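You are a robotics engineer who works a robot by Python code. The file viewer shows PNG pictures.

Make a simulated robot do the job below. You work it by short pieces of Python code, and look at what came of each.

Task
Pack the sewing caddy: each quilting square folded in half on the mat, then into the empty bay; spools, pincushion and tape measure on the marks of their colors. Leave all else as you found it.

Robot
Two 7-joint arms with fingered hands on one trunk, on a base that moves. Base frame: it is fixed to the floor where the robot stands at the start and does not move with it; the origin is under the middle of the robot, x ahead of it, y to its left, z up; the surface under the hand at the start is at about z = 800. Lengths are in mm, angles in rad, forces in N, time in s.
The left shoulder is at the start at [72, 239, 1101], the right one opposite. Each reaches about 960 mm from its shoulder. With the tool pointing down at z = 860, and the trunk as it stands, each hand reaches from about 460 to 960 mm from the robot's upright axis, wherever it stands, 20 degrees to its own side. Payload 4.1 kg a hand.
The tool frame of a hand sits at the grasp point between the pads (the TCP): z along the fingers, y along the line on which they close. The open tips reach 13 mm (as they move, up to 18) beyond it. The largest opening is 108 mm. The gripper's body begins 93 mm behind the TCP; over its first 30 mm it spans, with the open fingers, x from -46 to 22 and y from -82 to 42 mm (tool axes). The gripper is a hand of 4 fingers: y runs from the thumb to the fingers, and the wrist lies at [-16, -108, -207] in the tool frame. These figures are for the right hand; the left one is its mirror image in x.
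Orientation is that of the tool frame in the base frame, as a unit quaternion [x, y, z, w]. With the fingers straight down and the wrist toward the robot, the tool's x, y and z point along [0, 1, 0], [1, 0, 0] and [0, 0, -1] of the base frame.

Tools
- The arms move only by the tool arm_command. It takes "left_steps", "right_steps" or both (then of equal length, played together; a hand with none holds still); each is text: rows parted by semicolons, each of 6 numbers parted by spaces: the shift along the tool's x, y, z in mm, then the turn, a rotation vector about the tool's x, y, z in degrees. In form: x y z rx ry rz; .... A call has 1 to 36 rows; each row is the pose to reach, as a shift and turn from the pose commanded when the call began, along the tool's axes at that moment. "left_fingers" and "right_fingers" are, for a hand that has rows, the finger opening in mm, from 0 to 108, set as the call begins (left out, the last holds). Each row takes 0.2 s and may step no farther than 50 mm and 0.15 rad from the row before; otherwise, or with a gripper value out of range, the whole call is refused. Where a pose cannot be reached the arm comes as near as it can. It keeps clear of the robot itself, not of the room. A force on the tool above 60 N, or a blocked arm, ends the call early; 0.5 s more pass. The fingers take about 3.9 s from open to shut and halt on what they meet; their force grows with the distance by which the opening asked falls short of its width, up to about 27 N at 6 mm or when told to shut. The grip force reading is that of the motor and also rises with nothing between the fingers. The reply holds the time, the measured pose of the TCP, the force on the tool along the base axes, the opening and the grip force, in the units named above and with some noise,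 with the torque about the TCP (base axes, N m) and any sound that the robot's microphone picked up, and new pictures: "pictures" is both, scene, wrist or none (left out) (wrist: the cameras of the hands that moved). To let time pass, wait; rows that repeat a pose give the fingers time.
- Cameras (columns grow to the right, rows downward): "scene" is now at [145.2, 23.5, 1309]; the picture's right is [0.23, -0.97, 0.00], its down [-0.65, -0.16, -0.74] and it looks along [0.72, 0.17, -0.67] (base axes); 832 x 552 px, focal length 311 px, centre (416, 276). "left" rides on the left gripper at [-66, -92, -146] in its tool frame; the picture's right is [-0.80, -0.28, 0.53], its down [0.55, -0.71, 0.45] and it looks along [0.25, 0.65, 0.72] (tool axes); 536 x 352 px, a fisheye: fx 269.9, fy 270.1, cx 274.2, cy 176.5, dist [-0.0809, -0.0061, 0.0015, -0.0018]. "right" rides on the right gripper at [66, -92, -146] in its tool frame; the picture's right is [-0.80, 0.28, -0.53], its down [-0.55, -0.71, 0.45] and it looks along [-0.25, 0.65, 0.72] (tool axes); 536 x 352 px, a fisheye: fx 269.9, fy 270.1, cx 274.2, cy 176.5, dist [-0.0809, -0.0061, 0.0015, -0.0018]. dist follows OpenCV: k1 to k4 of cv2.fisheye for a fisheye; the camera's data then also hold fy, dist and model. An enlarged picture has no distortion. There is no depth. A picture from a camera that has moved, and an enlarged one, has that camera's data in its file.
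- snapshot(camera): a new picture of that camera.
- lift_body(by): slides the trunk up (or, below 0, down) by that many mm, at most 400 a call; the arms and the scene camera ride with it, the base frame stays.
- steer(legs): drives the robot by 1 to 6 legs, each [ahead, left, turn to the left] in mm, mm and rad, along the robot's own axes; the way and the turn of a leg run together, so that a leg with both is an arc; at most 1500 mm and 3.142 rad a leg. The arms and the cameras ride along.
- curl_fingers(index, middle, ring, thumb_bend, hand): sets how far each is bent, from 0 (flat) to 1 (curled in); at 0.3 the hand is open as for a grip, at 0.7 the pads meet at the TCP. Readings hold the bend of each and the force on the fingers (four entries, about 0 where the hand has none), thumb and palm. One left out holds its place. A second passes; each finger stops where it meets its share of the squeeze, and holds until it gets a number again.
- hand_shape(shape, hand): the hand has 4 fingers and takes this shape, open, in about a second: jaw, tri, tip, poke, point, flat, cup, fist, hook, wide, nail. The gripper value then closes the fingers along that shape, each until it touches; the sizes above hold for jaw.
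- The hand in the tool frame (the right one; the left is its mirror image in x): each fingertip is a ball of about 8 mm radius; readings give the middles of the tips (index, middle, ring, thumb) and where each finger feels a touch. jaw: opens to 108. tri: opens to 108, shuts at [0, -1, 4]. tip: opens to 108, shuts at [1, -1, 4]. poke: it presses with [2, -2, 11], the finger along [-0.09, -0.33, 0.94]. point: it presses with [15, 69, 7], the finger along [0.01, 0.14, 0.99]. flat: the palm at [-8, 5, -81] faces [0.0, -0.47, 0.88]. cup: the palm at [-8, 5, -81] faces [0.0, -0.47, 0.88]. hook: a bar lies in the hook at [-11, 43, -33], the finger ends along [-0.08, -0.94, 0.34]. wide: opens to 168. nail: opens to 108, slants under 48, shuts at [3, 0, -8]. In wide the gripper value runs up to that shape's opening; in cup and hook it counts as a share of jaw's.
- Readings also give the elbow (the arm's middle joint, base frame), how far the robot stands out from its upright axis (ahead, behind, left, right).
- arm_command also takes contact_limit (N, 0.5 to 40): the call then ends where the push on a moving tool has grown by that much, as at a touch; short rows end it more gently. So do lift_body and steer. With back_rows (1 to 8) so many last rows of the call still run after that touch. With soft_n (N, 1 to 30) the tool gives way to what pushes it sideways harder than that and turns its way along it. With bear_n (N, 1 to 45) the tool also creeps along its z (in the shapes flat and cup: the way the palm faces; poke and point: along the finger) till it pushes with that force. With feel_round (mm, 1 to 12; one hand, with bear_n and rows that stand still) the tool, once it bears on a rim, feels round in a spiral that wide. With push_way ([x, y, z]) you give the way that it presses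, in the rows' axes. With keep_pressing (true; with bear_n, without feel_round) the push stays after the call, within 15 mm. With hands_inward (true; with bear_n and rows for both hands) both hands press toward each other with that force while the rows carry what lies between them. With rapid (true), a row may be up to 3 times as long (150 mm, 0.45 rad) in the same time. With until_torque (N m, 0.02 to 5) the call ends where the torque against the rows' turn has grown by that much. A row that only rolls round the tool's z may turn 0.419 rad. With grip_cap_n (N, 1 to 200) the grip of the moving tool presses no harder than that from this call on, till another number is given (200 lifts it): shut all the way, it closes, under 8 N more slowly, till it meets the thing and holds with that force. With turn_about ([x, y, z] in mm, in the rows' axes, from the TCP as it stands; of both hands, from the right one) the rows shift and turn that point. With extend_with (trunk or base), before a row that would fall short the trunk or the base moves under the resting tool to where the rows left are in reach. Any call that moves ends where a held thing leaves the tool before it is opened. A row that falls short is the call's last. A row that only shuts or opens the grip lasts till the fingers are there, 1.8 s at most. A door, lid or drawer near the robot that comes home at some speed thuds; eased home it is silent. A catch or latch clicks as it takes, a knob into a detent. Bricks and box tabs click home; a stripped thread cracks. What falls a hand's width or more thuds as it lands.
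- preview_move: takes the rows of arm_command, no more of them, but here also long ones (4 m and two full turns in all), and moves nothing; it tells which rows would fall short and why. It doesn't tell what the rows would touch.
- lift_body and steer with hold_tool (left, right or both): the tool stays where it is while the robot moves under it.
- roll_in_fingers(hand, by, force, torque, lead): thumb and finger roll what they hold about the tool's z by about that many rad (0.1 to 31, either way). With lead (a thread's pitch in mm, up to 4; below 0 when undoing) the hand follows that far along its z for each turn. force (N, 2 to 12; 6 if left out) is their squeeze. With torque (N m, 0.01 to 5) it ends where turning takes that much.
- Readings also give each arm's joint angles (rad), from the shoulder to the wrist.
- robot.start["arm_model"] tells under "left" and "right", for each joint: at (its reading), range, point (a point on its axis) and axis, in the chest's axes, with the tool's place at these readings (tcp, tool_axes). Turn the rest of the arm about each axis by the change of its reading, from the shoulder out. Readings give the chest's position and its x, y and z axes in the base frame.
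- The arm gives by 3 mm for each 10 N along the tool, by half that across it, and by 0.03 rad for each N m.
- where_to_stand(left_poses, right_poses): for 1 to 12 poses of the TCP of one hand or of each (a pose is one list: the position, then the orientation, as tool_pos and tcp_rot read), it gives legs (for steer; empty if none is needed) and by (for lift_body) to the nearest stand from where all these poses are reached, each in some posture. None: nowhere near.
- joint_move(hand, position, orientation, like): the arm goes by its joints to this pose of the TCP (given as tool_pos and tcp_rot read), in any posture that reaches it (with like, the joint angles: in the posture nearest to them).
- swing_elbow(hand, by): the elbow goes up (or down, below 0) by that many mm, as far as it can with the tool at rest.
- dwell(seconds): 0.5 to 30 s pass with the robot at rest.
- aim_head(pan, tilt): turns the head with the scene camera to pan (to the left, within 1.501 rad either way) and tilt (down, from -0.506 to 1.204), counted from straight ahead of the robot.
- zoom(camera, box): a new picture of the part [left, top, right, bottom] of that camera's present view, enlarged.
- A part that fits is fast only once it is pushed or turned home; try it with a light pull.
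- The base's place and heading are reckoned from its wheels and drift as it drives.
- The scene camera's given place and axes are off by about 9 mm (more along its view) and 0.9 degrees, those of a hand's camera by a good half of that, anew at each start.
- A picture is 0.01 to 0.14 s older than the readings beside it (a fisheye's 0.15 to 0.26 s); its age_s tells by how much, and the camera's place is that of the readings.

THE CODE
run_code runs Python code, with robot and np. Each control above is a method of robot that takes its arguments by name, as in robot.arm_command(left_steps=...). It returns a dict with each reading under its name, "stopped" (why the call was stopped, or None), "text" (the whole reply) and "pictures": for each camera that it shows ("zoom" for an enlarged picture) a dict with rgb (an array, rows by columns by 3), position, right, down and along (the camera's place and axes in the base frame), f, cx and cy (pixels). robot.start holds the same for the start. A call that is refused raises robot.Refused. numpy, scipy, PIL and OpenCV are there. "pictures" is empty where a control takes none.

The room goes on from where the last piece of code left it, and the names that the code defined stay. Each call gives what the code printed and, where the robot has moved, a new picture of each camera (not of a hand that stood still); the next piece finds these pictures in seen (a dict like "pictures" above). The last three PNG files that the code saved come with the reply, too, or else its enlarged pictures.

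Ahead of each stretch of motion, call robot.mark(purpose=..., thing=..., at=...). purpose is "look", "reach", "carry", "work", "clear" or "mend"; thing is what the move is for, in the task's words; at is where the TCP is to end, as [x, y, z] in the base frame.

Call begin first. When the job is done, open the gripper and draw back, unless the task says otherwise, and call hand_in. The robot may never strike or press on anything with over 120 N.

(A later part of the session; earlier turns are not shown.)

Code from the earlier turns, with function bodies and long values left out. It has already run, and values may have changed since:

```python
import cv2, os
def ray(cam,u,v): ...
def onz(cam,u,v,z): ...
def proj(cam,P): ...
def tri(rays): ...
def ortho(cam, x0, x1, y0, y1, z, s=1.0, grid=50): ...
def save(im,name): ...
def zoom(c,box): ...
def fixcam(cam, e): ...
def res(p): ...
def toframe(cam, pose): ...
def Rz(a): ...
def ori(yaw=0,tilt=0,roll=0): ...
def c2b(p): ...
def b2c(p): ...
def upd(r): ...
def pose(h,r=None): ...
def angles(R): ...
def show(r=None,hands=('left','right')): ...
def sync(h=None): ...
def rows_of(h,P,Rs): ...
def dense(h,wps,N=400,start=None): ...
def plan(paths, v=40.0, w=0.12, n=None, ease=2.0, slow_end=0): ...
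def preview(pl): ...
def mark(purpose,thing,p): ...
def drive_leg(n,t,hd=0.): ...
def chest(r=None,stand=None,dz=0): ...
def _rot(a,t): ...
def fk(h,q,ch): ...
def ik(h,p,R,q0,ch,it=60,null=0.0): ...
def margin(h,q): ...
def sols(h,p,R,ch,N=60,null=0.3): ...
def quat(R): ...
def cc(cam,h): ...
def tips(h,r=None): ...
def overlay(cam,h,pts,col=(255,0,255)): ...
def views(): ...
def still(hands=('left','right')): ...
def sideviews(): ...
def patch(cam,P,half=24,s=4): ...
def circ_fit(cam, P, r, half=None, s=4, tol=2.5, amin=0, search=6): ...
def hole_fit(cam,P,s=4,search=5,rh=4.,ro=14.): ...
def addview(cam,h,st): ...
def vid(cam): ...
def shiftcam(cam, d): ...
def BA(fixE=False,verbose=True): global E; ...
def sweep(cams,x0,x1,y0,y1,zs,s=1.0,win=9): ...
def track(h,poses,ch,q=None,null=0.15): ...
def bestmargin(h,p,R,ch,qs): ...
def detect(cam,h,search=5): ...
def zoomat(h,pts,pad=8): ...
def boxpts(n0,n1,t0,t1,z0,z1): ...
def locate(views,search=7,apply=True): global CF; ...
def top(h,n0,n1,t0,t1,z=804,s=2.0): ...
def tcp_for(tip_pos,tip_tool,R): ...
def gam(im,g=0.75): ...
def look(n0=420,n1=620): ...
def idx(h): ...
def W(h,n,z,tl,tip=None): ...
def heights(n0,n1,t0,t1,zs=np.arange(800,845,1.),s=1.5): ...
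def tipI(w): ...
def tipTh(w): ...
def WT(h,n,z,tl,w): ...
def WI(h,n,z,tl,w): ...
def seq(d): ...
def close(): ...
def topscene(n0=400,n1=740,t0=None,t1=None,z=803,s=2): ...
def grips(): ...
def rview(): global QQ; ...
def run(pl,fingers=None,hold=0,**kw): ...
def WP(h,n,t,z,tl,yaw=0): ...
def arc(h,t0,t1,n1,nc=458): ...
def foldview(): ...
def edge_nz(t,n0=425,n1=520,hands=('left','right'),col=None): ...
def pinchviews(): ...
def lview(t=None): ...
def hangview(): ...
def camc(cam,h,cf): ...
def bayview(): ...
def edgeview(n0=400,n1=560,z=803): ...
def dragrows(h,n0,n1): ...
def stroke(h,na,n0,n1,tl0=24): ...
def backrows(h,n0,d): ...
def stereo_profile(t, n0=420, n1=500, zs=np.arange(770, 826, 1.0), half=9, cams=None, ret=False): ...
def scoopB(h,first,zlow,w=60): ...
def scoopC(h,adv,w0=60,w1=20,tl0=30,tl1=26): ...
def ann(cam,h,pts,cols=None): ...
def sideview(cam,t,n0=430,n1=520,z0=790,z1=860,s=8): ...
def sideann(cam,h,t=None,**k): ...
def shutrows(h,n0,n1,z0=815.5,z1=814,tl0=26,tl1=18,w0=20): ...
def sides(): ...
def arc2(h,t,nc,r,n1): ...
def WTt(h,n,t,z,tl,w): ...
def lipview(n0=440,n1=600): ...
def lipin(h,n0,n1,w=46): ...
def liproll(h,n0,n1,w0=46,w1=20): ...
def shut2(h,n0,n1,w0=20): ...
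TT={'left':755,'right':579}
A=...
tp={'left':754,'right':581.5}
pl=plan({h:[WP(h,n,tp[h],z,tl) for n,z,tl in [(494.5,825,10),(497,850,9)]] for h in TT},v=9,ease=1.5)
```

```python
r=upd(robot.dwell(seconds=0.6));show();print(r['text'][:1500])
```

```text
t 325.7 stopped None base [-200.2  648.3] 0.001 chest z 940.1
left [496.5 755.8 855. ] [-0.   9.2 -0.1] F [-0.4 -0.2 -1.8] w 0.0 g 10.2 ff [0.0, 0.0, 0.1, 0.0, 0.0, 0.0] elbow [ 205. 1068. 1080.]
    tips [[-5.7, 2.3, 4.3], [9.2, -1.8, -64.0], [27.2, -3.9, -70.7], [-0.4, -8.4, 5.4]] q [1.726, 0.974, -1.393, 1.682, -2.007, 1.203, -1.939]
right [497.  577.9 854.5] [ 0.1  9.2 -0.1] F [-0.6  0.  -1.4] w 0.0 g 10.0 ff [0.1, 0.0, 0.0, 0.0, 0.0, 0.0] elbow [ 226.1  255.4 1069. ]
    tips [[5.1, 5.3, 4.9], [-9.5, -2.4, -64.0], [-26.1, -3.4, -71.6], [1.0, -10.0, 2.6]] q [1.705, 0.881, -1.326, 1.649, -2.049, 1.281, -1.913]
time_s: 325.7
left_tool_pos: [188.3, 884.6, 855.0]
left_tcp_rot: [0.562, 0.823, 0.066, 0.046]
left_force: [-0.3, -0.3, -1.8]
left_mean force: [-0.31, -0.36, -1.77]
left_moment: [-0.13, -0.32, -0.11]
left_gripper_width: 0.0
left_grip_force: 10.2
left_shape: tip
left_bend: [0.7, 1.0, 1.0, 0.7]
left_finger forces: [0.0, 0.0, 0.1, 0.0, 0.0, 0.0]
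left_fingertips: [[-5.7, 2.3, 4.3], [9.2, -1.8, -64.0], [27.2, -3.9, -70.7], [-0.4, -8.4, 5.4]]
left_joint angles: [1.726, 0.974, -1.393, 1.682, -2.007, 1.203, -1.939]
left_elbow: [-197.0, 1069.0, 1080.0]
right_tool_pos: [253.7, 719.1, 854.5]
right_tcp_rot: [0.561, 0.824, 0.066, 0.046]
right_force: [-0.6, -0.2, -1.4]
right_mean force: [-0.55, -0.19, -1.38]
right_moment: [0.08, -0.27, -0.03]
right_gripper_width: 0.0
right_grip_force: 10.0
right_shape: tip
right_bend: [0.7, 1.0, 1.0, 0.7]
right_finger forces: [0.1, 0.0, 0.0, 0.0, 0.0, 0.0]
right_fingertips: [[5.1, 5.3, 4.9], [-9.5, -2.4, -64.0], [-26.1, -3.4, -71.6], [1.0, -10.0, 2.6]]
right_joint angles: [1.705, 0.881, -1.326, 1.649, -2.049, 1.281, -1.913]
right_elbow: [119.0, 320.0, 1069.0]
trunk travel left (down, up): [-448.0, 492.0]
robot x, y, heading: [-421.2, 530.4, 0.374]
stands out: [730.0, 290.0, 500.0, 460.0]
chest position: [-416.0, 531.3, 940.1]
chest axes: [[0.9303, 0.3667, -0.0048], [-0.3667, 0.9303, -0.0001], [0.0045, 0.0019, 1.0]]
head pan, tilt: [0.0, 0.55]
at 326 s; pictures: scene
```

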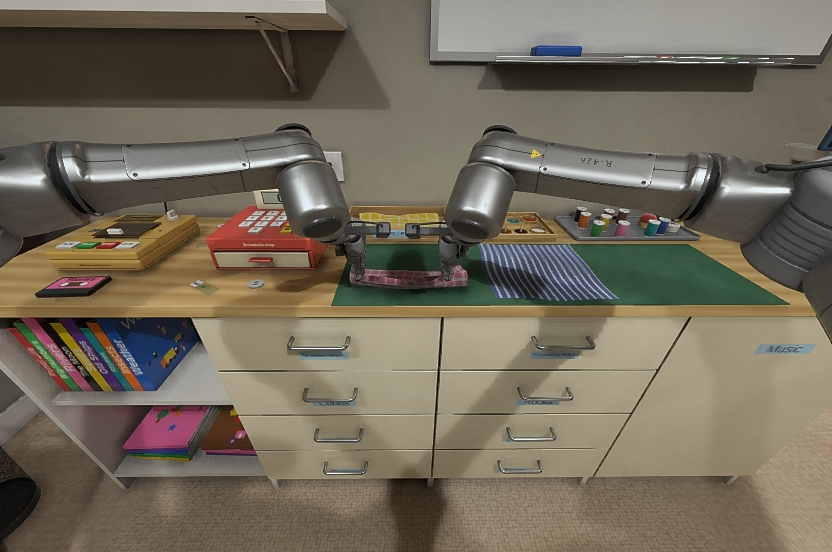

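```python
pl=plan({h:[WP(h,n,tp[h],z,tl) for n,z,tl in [(515,895,6),(555,948,3),(592,970,3)]] for h in TT},v=16,ease=1.5)
mark('carry','pink quilting square',pl['left'][0][-1])
r=run(pl);show();hangview()
```

```text
t 329.1 stopped None base [-200.1  648.2] 0.001 chest z 940.1
left [592.1 754.9 975.1] [0.1 3.  0.1] F [-1.6  0.1 -0.7] w 0.0 g 10.2 ff [0.1, 0.0, 0.0, 0.0, 0.0, 0.0] elbow [ 229.9  991.7 1108. ]
    tips [[-6.3, -1.3, 3.1], [9.2, -1.8, -64.0], [27.2, -3.9, -70.7], [-0.1, -12.5, 5.3]] q [1.84, 0.778, -1.312, 1.014, -1.728, 1.283, -2.48]
right [592.1 577.8 974.1] [0.  3.3 0.3] F [-1.8  0.5 -0.8] w 0.0 g 10.2 ff [0.0, 0.0, 0.0, 0.0, 0.0, 0.1] elbow [ 241.  329. 1101.]
    tips [[2.8, 5.5, 4.1], [-9.5, -2.4, -64.0], [-26.1, -3.4, -71.6], [1.3, -9.4, 3.9]] q [1.829, 0.707, -1.246, 0.986, -1.794, 1.319, -2.44]
at 330 s; pictures: scene, right, left, c.png, a.png
```

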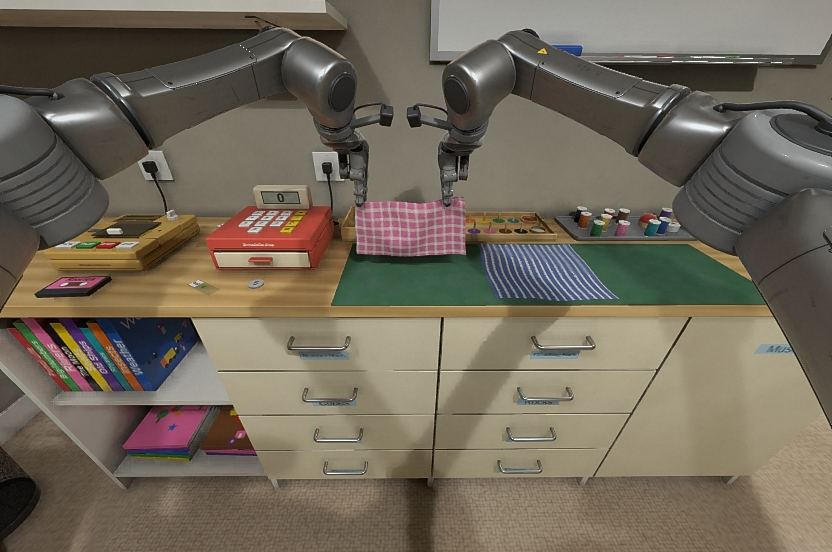

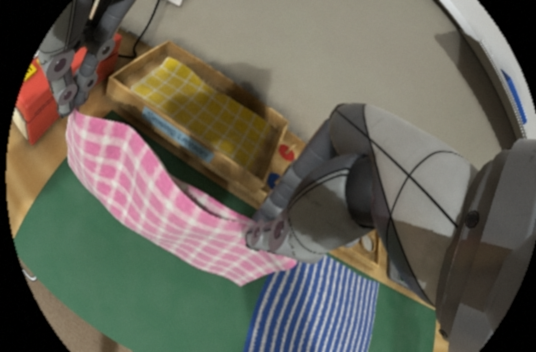

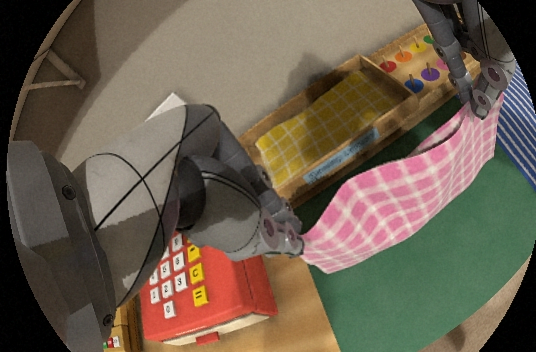

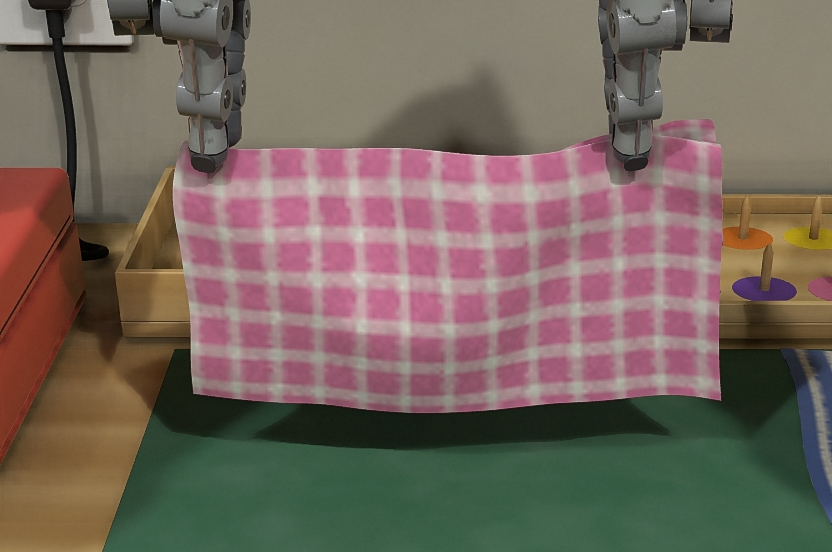

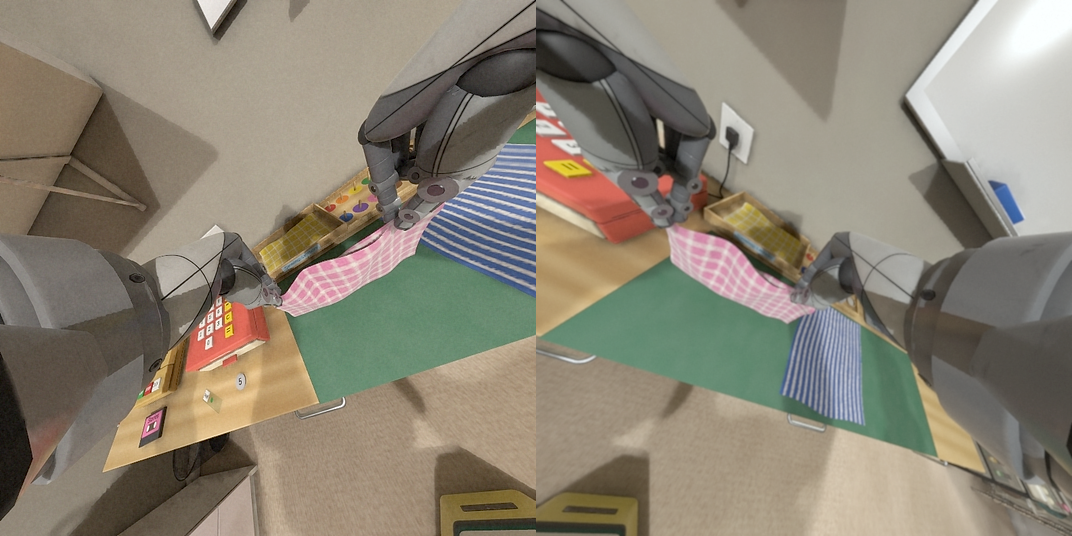

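```python
a=zoomat('scene',boxpts(580,605,520,640,945,985),1);save(gam(a['rgb']),'a.png')
b=zoom('left',[400,70,510,180]);c=zoom('right',[165,165,310,295]);d=zoom('right',[40,70,150,180])
save(np.hstack([gam(b['rgb']),gam(c['rgb']),gam(d['rgb'])]),'b.png')
a=zoomat('scene',boxpts(570,615,510,800,800,870),1);save(gam(a['rgb'],.6),'c.png')
```

```text
at 337 s; pictures: a.png, b.png, c.png
```

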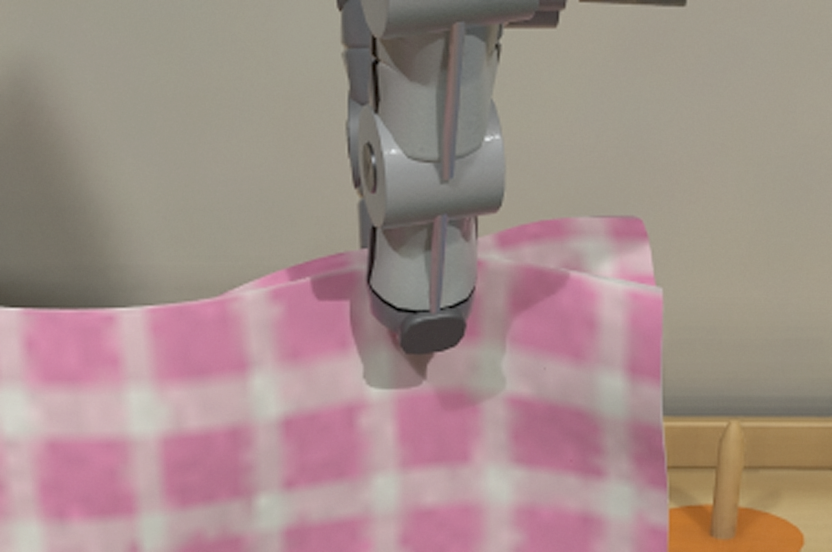

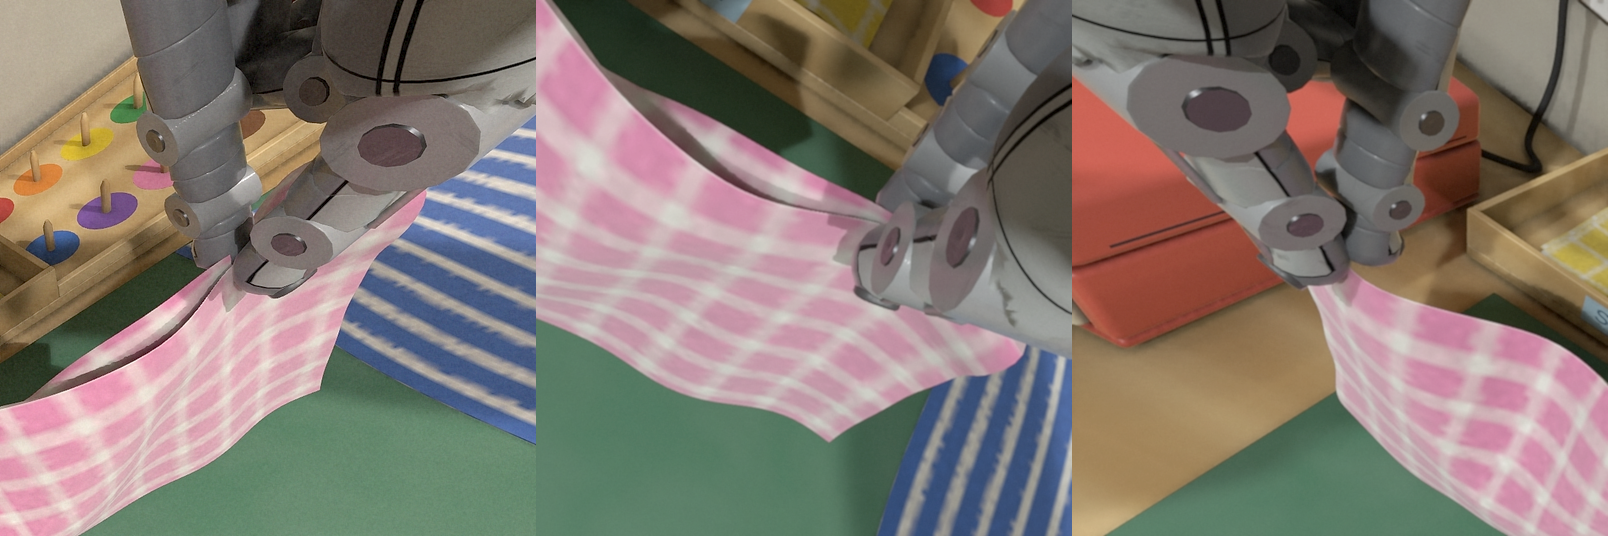

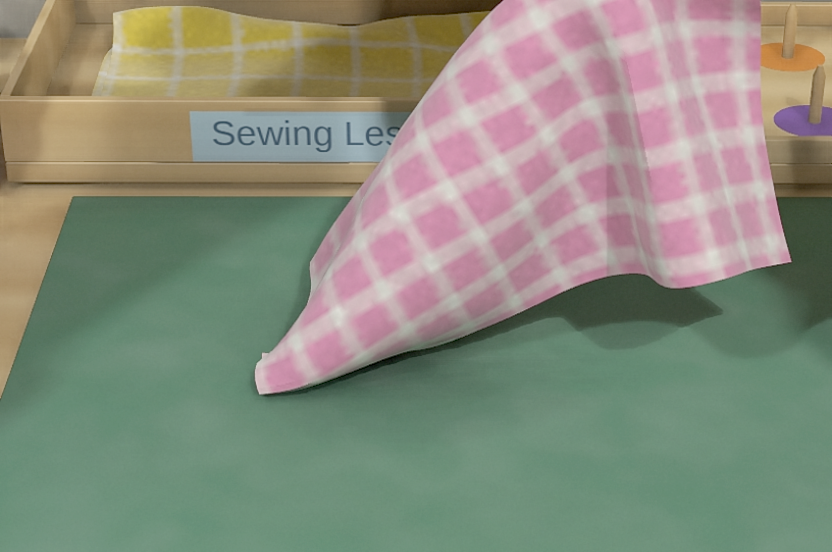

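```python
a=zoomat('scene',boxpts(540,640,490,800,800,990),1);save(gam(a['rgb']),'c.png')
L=robot.snapshot(camera='left')['pictures']['left'];R_=robot.snapshot(camera='right')['pictures']['right']
save(np.hstack([cv2.resize(gam(x['rgb']),None,fx=1.8,fy=1.8,interpolation=cv2.INTER_CUBIC) for x in(L,R_)]),'a.png')
save(np.hstack([gam(ortho(cc(x,h),460,720,500,800,804,2.5,grid=20)) for x,h in((L,'left'),(R_,'right'))]),'b.png')
```

```text
at 340 s; pictures: c.png, a.png, b.png
```

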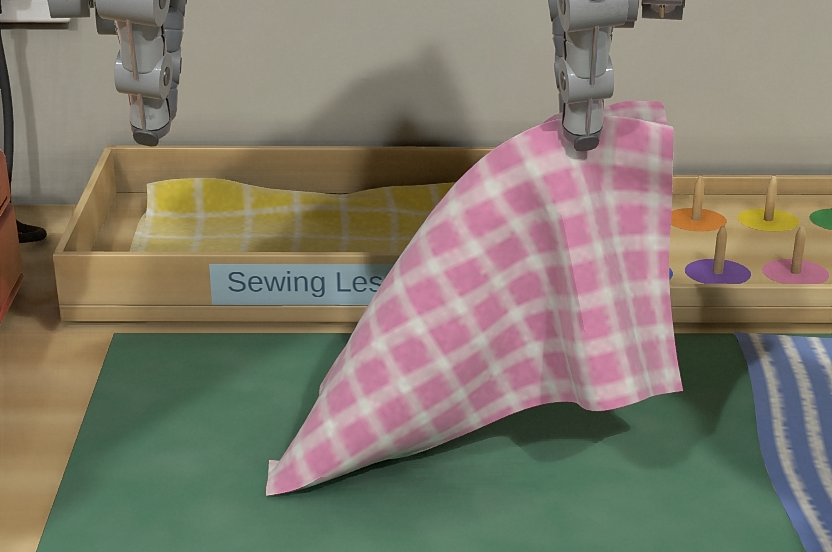

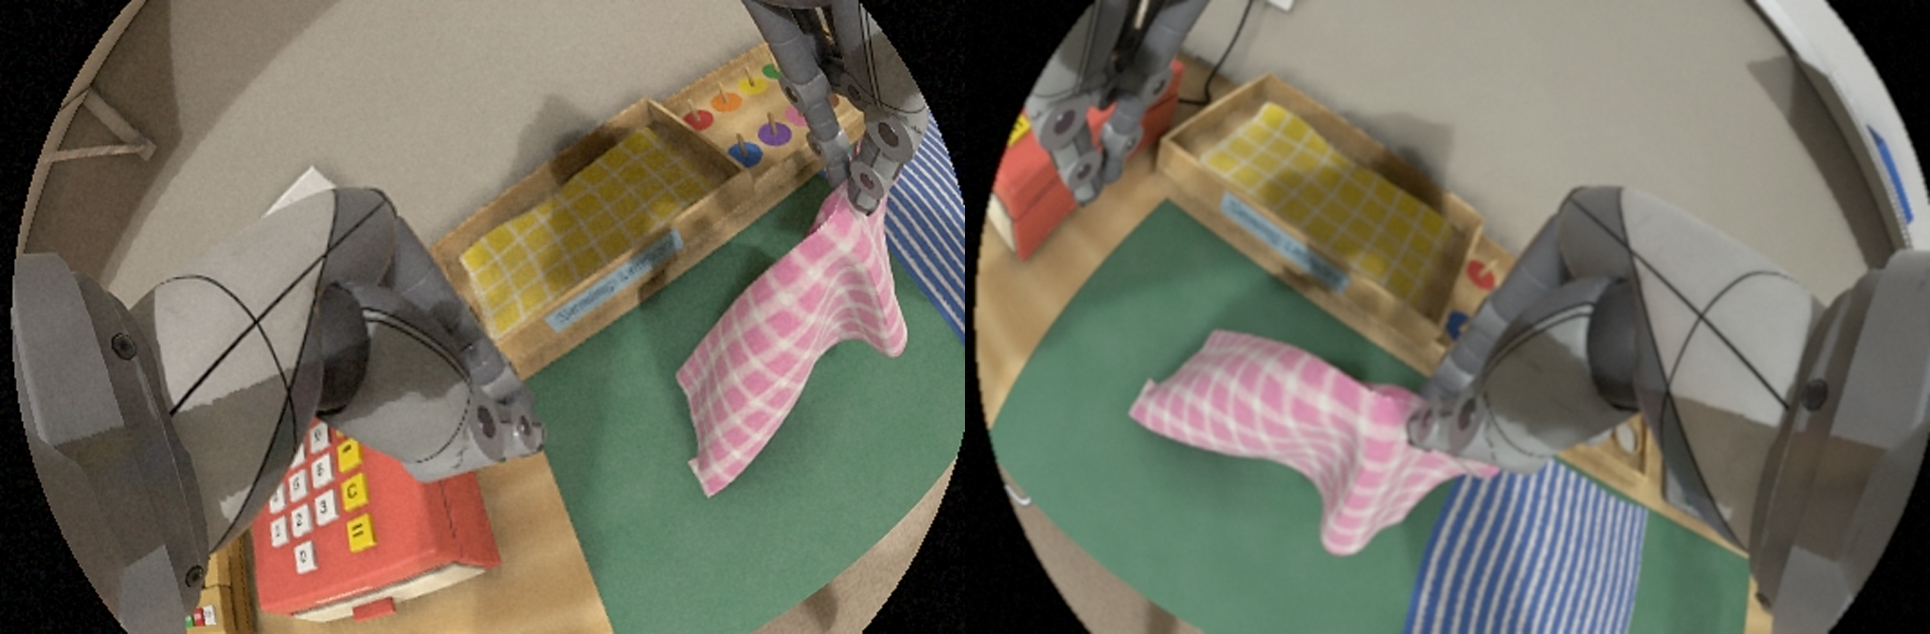

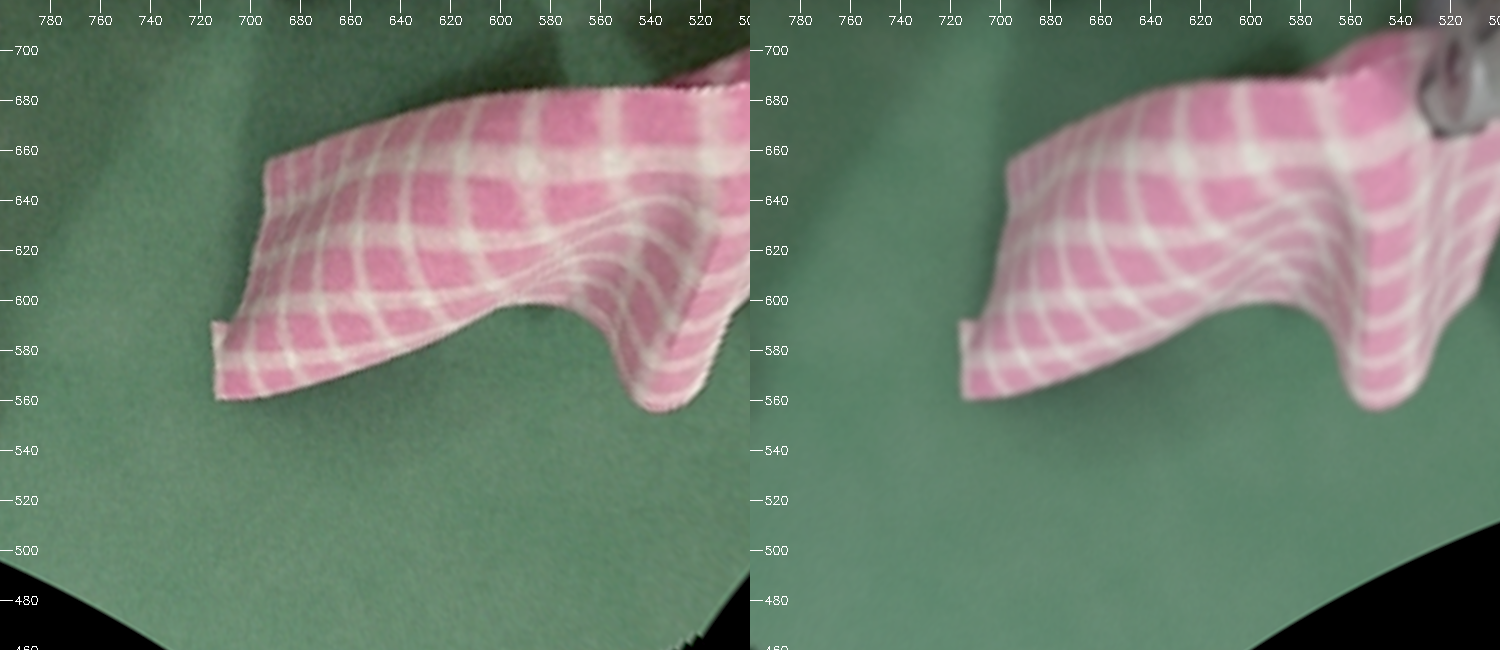

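```python
S=cc(zoomat('scene',boxpts(540,680,490,780,800,990),1),'scene');Lc=cc(zoomat('left',boxpts(550,670,560,730,800,950),2),'left');Rc=cc(zoomat('right',boxpts(550,670,590,730,800,930),2),'right')
def gr(c):
    a=c['rgb'].astype(np.float32);return cv2.GaussianBlur(a[...,1]/(a[...,0]+8),(0,0),1.5)
G=[gr(c) for c in(Lc,Rc,S)]
def smp(i,c,P):
    uv=proj(c,P.reshape(-1,3)).reshape(P.shape[:2]+(2,)).astype(np.float32);return cv2.remap(G[i],uv[...,0],uv[...,1],cv2.INTER_LINEAR)
def ncc(a,b): a=a-a.mean();b=b-b.mean();return float((a*b).sum()/np.sqrt((a*a).sum()*(b*b).sum()+1e-12))
def sweep(n,t,zr=(804,960)):
    o=Lc['position'];best=[]
    g=np.arange(-9,9.1,.75);U,V=np.meshgrid(g,g)
    nrm=[np.array([-np.sin(a)*np.cos(b),np.sin(a)*np.sin(b),np.cos(a)]) for a in np.radians([15,35,55,70]) for b in np.radians([-20,15,45,75])]
    for z in np.arange(zr[0],zr[1],2.):
        P=o+(np.array([n,t,804.])-o)*((z-o[2])/(804-o[2]))
        for N in nrm:
            e1=np.cross(N,[0,0,1.]);e1/=np.linalg.norm(e1);e2=np.cross(N,e1);Q=P+U[...,None]*e1+V[...,None]*e2
            a=smp(0,Lc,Q);best.append((ncc(a,smp(1,Rc,Q))+ncc(a,smp(2,S,Q)),P.round(),N.round(2)))
    return max(best,key=lambda x:x[0])
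for n,t in [(640,682),(650,660),(660,638),(665,612),(668,585),(668,555),(620,680),(625,655),(630,630),(635,605),(595,680),(600,650)]:
    print((n,t),sweep(n,t))
save(np.hstack([gam(Lc['rgb']),gam(Rc['rgb'])]),'a.png');save(gam(S['rgb']),'b.png')
```

```text
(640, 682) (1.240182101726532, array([627., 683., 832.]), array([-0.2,  0.8,  0.6]))
(650, 660) (1.1300473809242249, array([575., 676., 954.]), array([-0.2,  0.8,  0.6]))
(660, 638) (1.394294559955597, array([630., 648., 860.]), array([-0.9,  0.2,  0.3]))
(665, 612) (1.6542246341705322, array([628., 629., 872.]), array([-0.9,  0.2,  0.3]))
(668, 585) (1.3542218804359436, array([595., 629., 934.]), array([-0.1,  0.6,  0.8]))
(668, 555) (1.7704758644104004, array([588., 617., 948.]), array([-0.9,  0.2,  0.3]))
(620, 680) (1.6023845076560974, array([599., 682., 856.]), array([-0.2,  0.9,  0.3]))
(625, 655) (1.58974689245224, array([592., 664., 882.]), array([-0.2,  0.8,  0.6]))
(630, 630) (1.8404594659805298, array([587., 649., 902.]), array([-0.2,  0.8,  0.6]))
(635, 605) (1.856914460659027, array([584., 636., 916.]), array([-0.6,  0.6,  0.6]))
(595, 680) (1.883024275302887, array([580., 682., 850.]), array([-0.2,  0.8,  0.6]))
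(600, 650) (1.9017736911773682, array([576., 659., 874.]), array([-0.6,  0.6,  0.6]))
at 340 s; pictures: a.png, b.png
```

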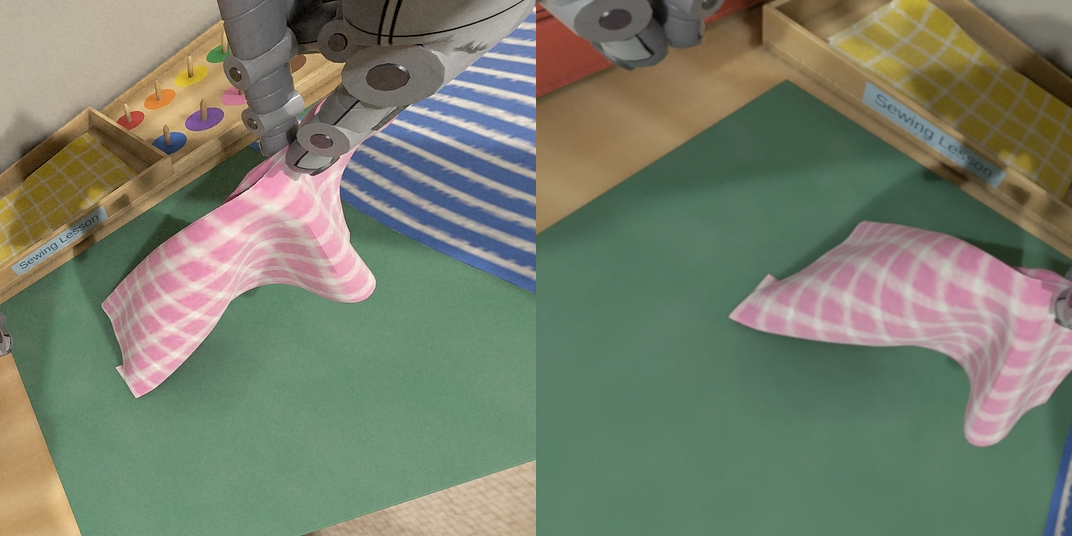

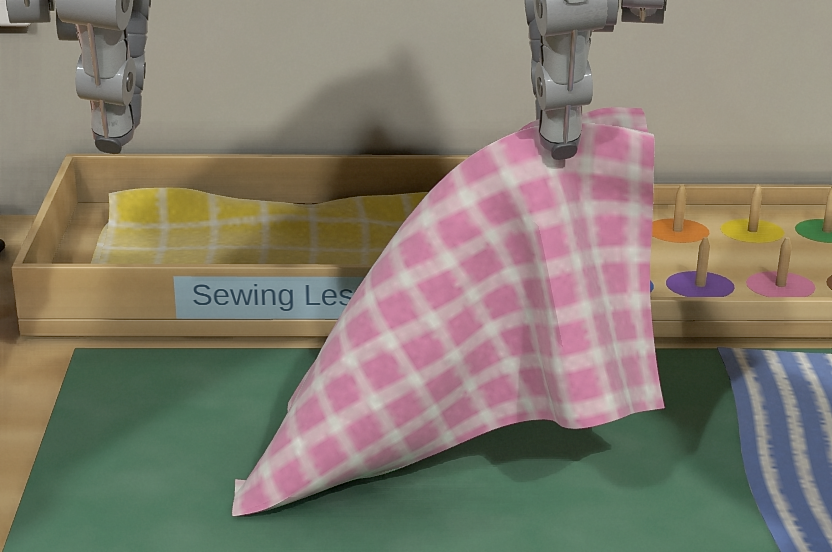

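```python
Rw=[WP('right',n,t,z,tl) for n,t,z,tl in [(594,615,1000,5),(585,675,1012,8),(550,725,1012,12),(500,738,1012,15),(462,735,1012,18)]]
Lw=[WP('left',n,t,z,tl) for n,t,z,tl in [(580,800,965,5),(555,860,950,9),(520,905,930,13),(490,925,905,17),(470,930,890,20)]]
pl=plan({'left':Lw,'right':Rw},v=24)
print(len(pl['left'][0]),preview(pl))
print(track('right',Rw+[WP('right',n,t,z,20) for n,t,z in [(450,700,960),(445,620,880),(440,570,825)]],chest()))
```

```text
14 every row is in reach
left fingertips at the last pose, as now bent (base frame): [[105.0, 1038.0, 892.0], [75.0, 1039.0, 941.0], [63.0, 1053.0, 949.0], [92.0, 1035.0, 888.0]]
right fingertips at the last pose, as now bent (base frame): [[170.0, 854.0, 1014.0], [147.0, 833.0, 1077.0], [150.0, 815.0, 1083.0], [157.0, 848.0, 1010.0]]
[([1.99, 0.63, -1.5, 0.86, -1.59, 1.22, -2.44], np.float64(0.0), [233.0, 371.0, 1142.0], np.float64(0.56)), ([2.04, 0.53, -1.52, 0.83, -1.62, 1.21, -2.35], np.float64(0.0), [230.0, 414.0, 1152.0], np.float64(0.65)), ([2.11, 0.5, -1.55, 0.98, -1.68, 1.21, -2.15], np.float64(0.0), [219.0, 430.0, 1171.0], np.float64(0.8)), ([2.17, 0.55, -1.57, 1.21, -1.74, 1.24, -1.94], np.float64(0.0), [204.0, 418.0, 1195.0], np.float64(0.77)), ([2.21, 0.6, -1.57, 1.4, -1.8, 1.27, -1.79], np.float64(0.0), [190.0, 403.0, 1212.0], np.float64(0.74)), ([2.17, 0.68, -1.6, 1.62, -1.93, 1.26, -1.62], np.float64(0.0), [195.0, 369.0, 1202.0], np.float64(0.75)), ([2.03, 0.84, -1.64, 1.87, -2.12, 1.24, -1.49], np.float64(0.0), [203.0, 299.0, 1162.0], np.float64(0.64)), ([1.89, 0.93, -1.63, 2.0, -2.27, 1.24, -1.44], np.float64(0.0), [205.0, 254.0, 1123.0], np.float64(0.51))]
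at 340 s; pictures: scene
```

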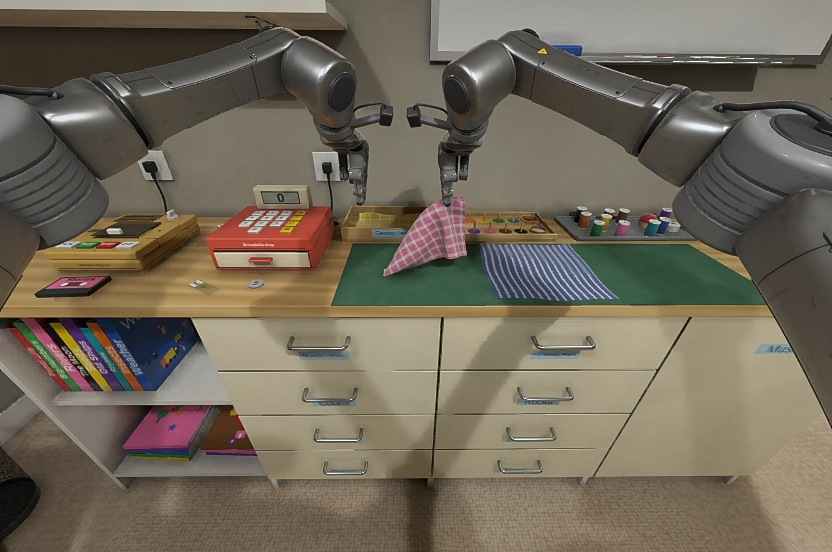

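```python
import scipy.linalg as sla, time
class Sheet:
    def __init__(s,nu=13,nv=7,a=20.7,c=18.,mu=0.8):
        s.nu,s.nv,s.a,s.mu=nu,nv,a,mu
        s.UV=np.array([[i*a,j*a] for i in range(nu) for j in range(nv)]);I=lambda i,j:i*nv+j;s.I=I
        T=[]
        for i in range(nu-1):
            for j in range(nv-1):
                T+=[(I(i,j),I(i+1,j),I(i+1,j+1)),(I(i,j),I(i+1,j+1),I(i,j+1))] if (i+j)%2==0 else [(I(i,j),I(i+1,j),I(i,j+1)),(I(i+1,j),I(i+1,j+1),I(i,j+1))]
        s.T=np.array(T);N=len(s.UV);s.m=np.zeros(N)
        for t in T: s.m[list(t)]+=a*a/6
        ed={}
        for t in T:
            for k in range(3): ed.setdefault(tuple(sorted((t[k],t[(k+1)%3]))),[]).append(t[(k+2)%3])
        s.E=np.array(list(ed));s.L=np.linalg.norm(s.UV[s.E[:,0]]-s.UV[s.E[:,1]],axis=1)
        K=np.zeros((N,N));cot=lambda u,v:(u@v)/abs(u[0]*v[1]-u[1]*v[0]);X=s.UV
        for (p,q),o in ed.items():
            if len(o)<2: continue
            e0=X[q]-X[p];c01=cot(e0,X[o[0]]-X[p]);c02=cot(e0,X[o[1]]-X[p]);c03=cot(-e0,X[o[0]]-X[q]);c04=cot(-e0,X[o[1]]-X[q])
            k=np.array([c03+c04,c01+c02,-c01-c03,-c02-c04]);ix=[p,q,o[0],o[1]];K[np.ix_(ix,ix)]+=np.outer(k,k)/(a*a)
        s.K=K*9810*c**3
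        s.D=np.zeros((len(s.E),N));s.D[np.arange(len(s.E)),s.E[:,0]]=1;s.D[np.arange(len(s.E)),s.E[:,1]]=-1
        s.diag=s.L>a*1.1;s.ks=np.where(s.diag,0.25,1.)*a*a*9810*40
    def step(s,pins,dt=0.002,floor=lambda x:np.where(x[:,0]>453,804.,-1e9)):
        key=tuple(pins)
        if getattr(s,'key',None)!=key:
            A=np.diag(s.m/dt**2)+s.K+s.D.T@(s.ks[:,None]*s.D);s.w=s.m.max()/dt**2*50
            for i in key: A[i,i]+=s.w
            s.Ai=np.linalg.inv(A);s.A=A;s.key=key
        y=s.x+dt*s.v*(1-4*dt);y[:,2]-=9810*dt*dt;b0=s.m[:,None]/dt**2*y
        for i,p in pins.items(): b0[i]+=s.w*np.array(p)
        x=y.copy();fz=floor(s.x);fz=np.where(s.x[:,2]<fz-6,-1e9,fz);F=np.zeros_like(x)
        for it in range(4):
            d=s.D@x;d*=(s.L/np.linalg.norm(d,axis=1))[:,None];b=b0+s.D.T@(s.ks[:,None]*d)
            x=s.Ai@(b+F)
            f=F-(s.m/dt**2)[:,None]*np.c_[x[:,:2]-s.x[:,:2],x[:,2]-fz]
            fn=np.maximum(f[:,2],0);ft=f[:,:2];nt=np.linalg.norm(ft,axis=1)+1e-9
            F=np.c_[ft*np.minimum(1,s.mu*fn/nt)[:,None],fn];x=s.Ai@(b+F)
        s.v=(x-s.x)/dt;s.x=x
def pinsR(s,P,tilt,yaw=0,cols=(2,3),u0=52):
    R=ori(yaw,tilt);return {s.I(i,j):np.array(P)+R[:,0]*(i*s.a-u0)+R[:,2]*(j*s.a-8) for i in cols for j in(0,1)}
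def simpath(s,wps,v=120.):
    for a,b in zip(wps[:-1],wps[1:]):
        a,b=np.array(a,float),np.array(b,float);n=max(50,int(np.linalg.norm(b[:3]-a[:3])/v/0.002)) if np.any(a!=b) else 300
        for k in range(n): p=a+(b-a)*(k+1)/n;s.step(pinsR(s,p[:3],p[3],p[4] if len(p)>4 else 0))
def drawS(s,sc=1.1):
    ims=[]
    for ax,(a0,b0) in(((1,0),(820,740)),((1,2),(820,1080))):
        im=np.full((int(340*sc),int(380*sc),3),255,np.uint8);q=np.c_[(a0-s.x[:,ax[0]])*sc,(b0-s.x[:,ax[1]])*sc]
        dep=s.x[s.T].mean(1)[:,2] if ax[1]==0 else -s.x[s.T].mean(1)[:,0]
        y=int((b0-(453 if ax[1]==0 else 803))*sc);cv2.line(im,(0,y),(999,y),(0,150,0))
        for k in np.argsort(dep):
            t=s.T[k];u,w=q[t[1]]-q[t[0]],q[t[2]]-q[t[0]];cv2.fillPoly(im,[q[t].astype(np.int32)],(255,170,200) if u[0]*w[1]-u[1]*w[0]<0 else (150,170,255));cv2.polylines(im,[q[t].astype(np.int32)],True,(90,90,90))
        cv2.polylines(im,[q[[s.I(i,0) for i in range(s.nu)]].astype(np.int32)],False,(255,0,0),2);ims.append(im)
    return np.vstack(ims)
def fresh(c,mu=.8):
    s=Sheet(c=c,mu=mu);U,V=s.UV.T;s.x=np.c_[592+0.0012*np.maximum(U-70,0)**2*(1-V/62),581+U-52,978-V];s.v=0*s.x
    simpath(s,[(592,581,970,3)]*4);return s
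t0=time.time();SS=[fresh(c) for c in(12,17,24)];print(time.time()-t0)
for s in SS: print(s.x[s.I(12,0)].round(),s.x[s.I(12,6)].round(),s.x[s.I(0,6)].round())
save(np.hstack([drawS(s) for s in SS]),'a.png')
```

```text
0.7513298988342285
[665. 584. 829.] [588. 675. 804.] [577. 544. 850.]
[674. 601. 830.] [590. 684. 804.] [600. 531. 853.]
[686. 626. 835.] [590. 694. 804.] [608. 527. 856.]
at 340 s; pictures: a.png
```

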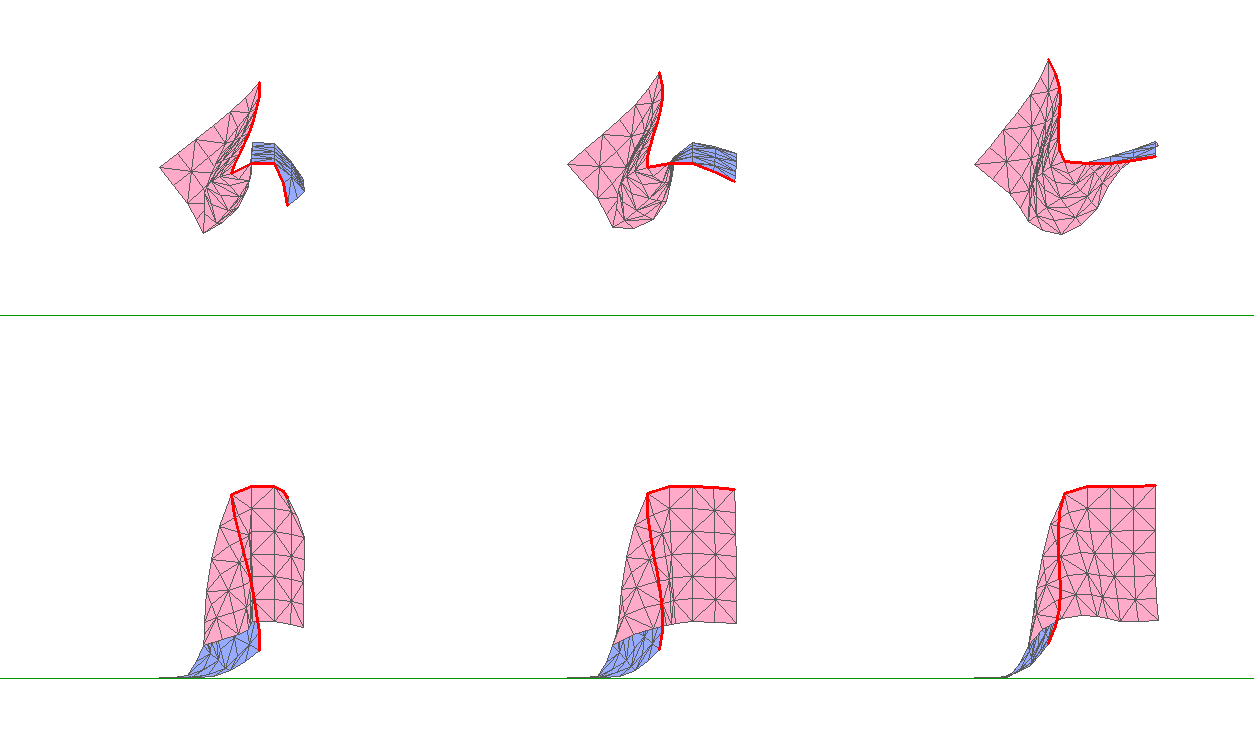

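```python
def fresh(c,sh,mu=.8):
    s=Sheet(c=c,mu=mu);s.ks=np.where(s.diag,sh,1.)*s.a**2*9810*40;U,V=s.UV.T;s.x=np.c_[592+0.0008*np.maximum(U-70,0)**2*(1-V/62),581+U-52,978-V];s.v=0*s.x
    simpath(s,[(592,581,970,3)]*4);return s
PAR=[(18,.02),(18,.005),(24,.02),(24,.005),(30,.02),(30,.005)]
SS=[fresh(c,sh) for c,sh in PAR]
for s in SS: print(s.x[s.I(12,0)].round(),s.x[s.I(12,6)].round(),s.x[s.I(0,6)].round())
save(np.hstack([drawS(s,.8) for s in SS]),'a.png')
```

```text
[692. 617. 828.] [609. 699. 804.] [609. 533. 849.]
[595. 696. 830.] [603. 737. 804.] [598. 542. 837.]
[696. 629. 834.] [609. 705. 804.] [603. 531. 849.]
[688. 641. 833.] [619. 730. 804.] [590. 539. 839.]
[700. 656. 845.] [609. 716. 804.] [586. 522. 853.]
[692. 647. 838.] [621. 732. 804.] [577. 533. 844.]
at 340 s; pictures: a.png
```

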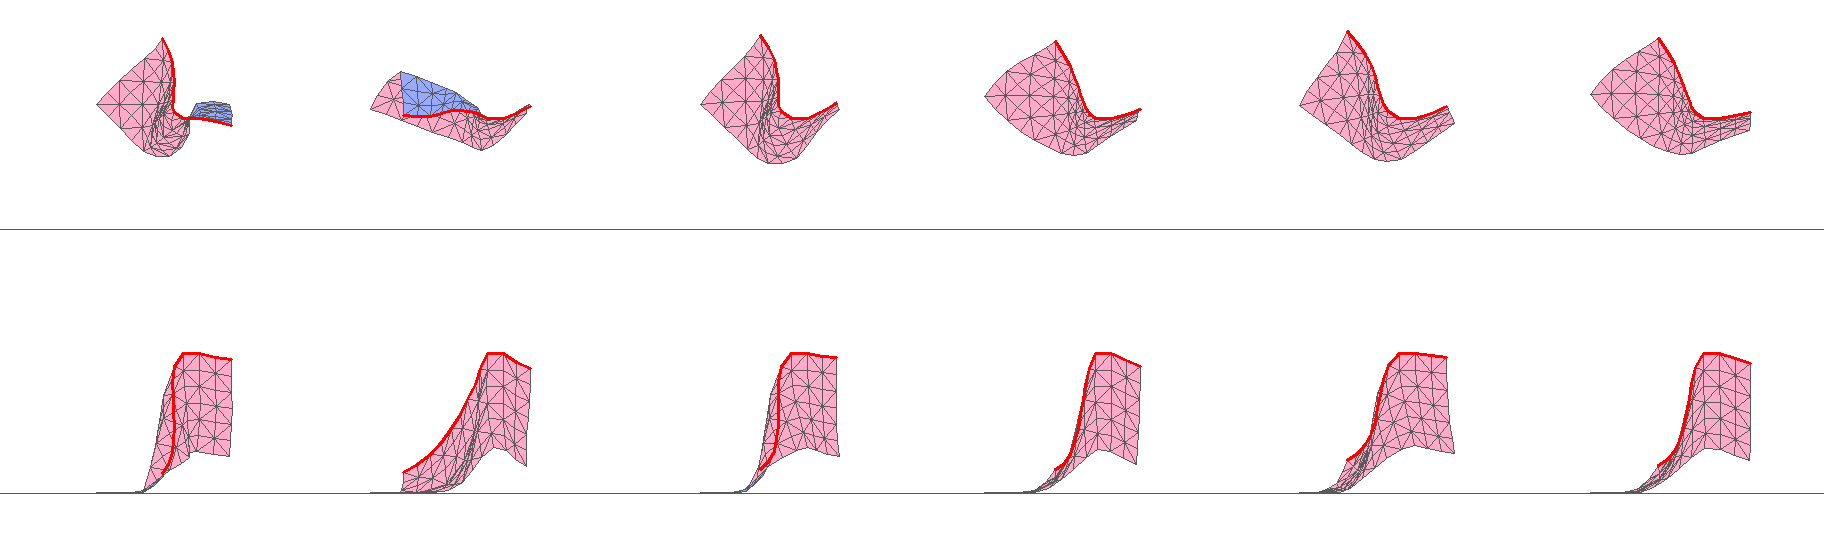

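```python
import copy
def fit0(c,sh,mu=.8):
    s=fresh(c,.02,mu);s.ks=np.where(s.diag,sh,1.)*s.a**2*9810*40;s.key=None
    tg={s.I(12,0):(646,693,822),s.I(12,5):(562,712,806),s.I(12,6):(581,714,804.5)};x0={i:s.x[i].copy() for i in tg}
    for k in range(600):
        f=min(1,k/400);s.step({**pinsR(s,(592,581,970),3),**{i:x0[i]+(np.array(tg[i])-x0[i])*f for i in tg}})
    simpath(s,[(592,581,970,3)]*2);return s
PAR=[(18,.02),(18,.006),(24,.02),(24,.006),(30,.01),(22,.1)]
SS=[fit0(c,sh) for c,sh in PAR]
for s in SS: print(s.x[s.I(12,0)].round(),s.x[s.I(12,6)].round(),s.x[s.I(0,6)].round())
P0=(592,581,970,3)
PATHS={'A':[P0,(594,600,1005,5),(585,680,1012,8),(550,735,1012,12),(500,748,1012,15),(455,740,1012,18),(440,700,965,20),(435,625,885,22),(440,570,825,20)],
'B':[P0,(520,600,1000,15),(450,680,1012,30),(430,700,1000,30),(430,680,960,30),(435,625,885,25),(440,570,825,20)],
'C':[P0,(520,590,960,15),(450,590,900,25),(430,560,825,20)]}
out=[np.hstack([drawS(s,.6) for s in SS])]
for k,w in PATHS.items():
    row=[]
    for s0 in SS:
        s=copy.deepcopy(s0);simpath(s,w+[w[-1]]);row.append(drawS(s,.6)[:260]);print(k,s.x[s.I(12,0)].round(),s.x[s.I(12,6)].round())
    out.append(np.hstack(row))
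save(np.vstack(out),'a.png')
```

```text
[658. 667. 826.] [589. 704. 804.] [597. 537. 847.]
[664. 674. 832.] [559. 714. 804.] [614. 550. 838.]
[662. 679. 833.] [549. 706. 804.] [619. 524. 854.]
[666. 675. 836.] [565. 720. 804.] [601. 528. 844.]
[665. 689. 843.] [561. 723. 804.] [593. 519. 850.]
[670. 659. 831.] [558. 698. 804.] [624. 526. 859.]
A [531. 672. 809.] [470. 750. 771.]
A [439. 759. 793.] [513. 741. 804.]
A [551. 711. 804.] [473. 797. 822.]
A [419. 732. 737.] [489. 790. 804.]
A [496. 634. 804.] [550. 745. 804.]
A [455. 630. 666.] [507. 729. 718.]
B [479. 602. 823.] [483. 699. 833.]
B [508. 622. 744.] [534. 691. 804.]
B [353. 672. 925.] [460. 726. 927.]
B [489. 594. 804.] [547. 703. 806.]
B [510. 596. 804.] [542. 716. 804.]
B [545. 687. 761.] [452. 733. 819.]
C [582. 668. 804.] [596. 677. 804.]
C [553. 701. 804.] [573. 716. 804.]
C [520. 725. 804.] [559. 708. 804.]
C [555. 698. 804.] [587. 723. 804.]
C [611. 584. 818.] [605. 701. 804.]
C [611. 565. 820.] [576. 681. 804.]
at 340 s; pictures: a.png
```

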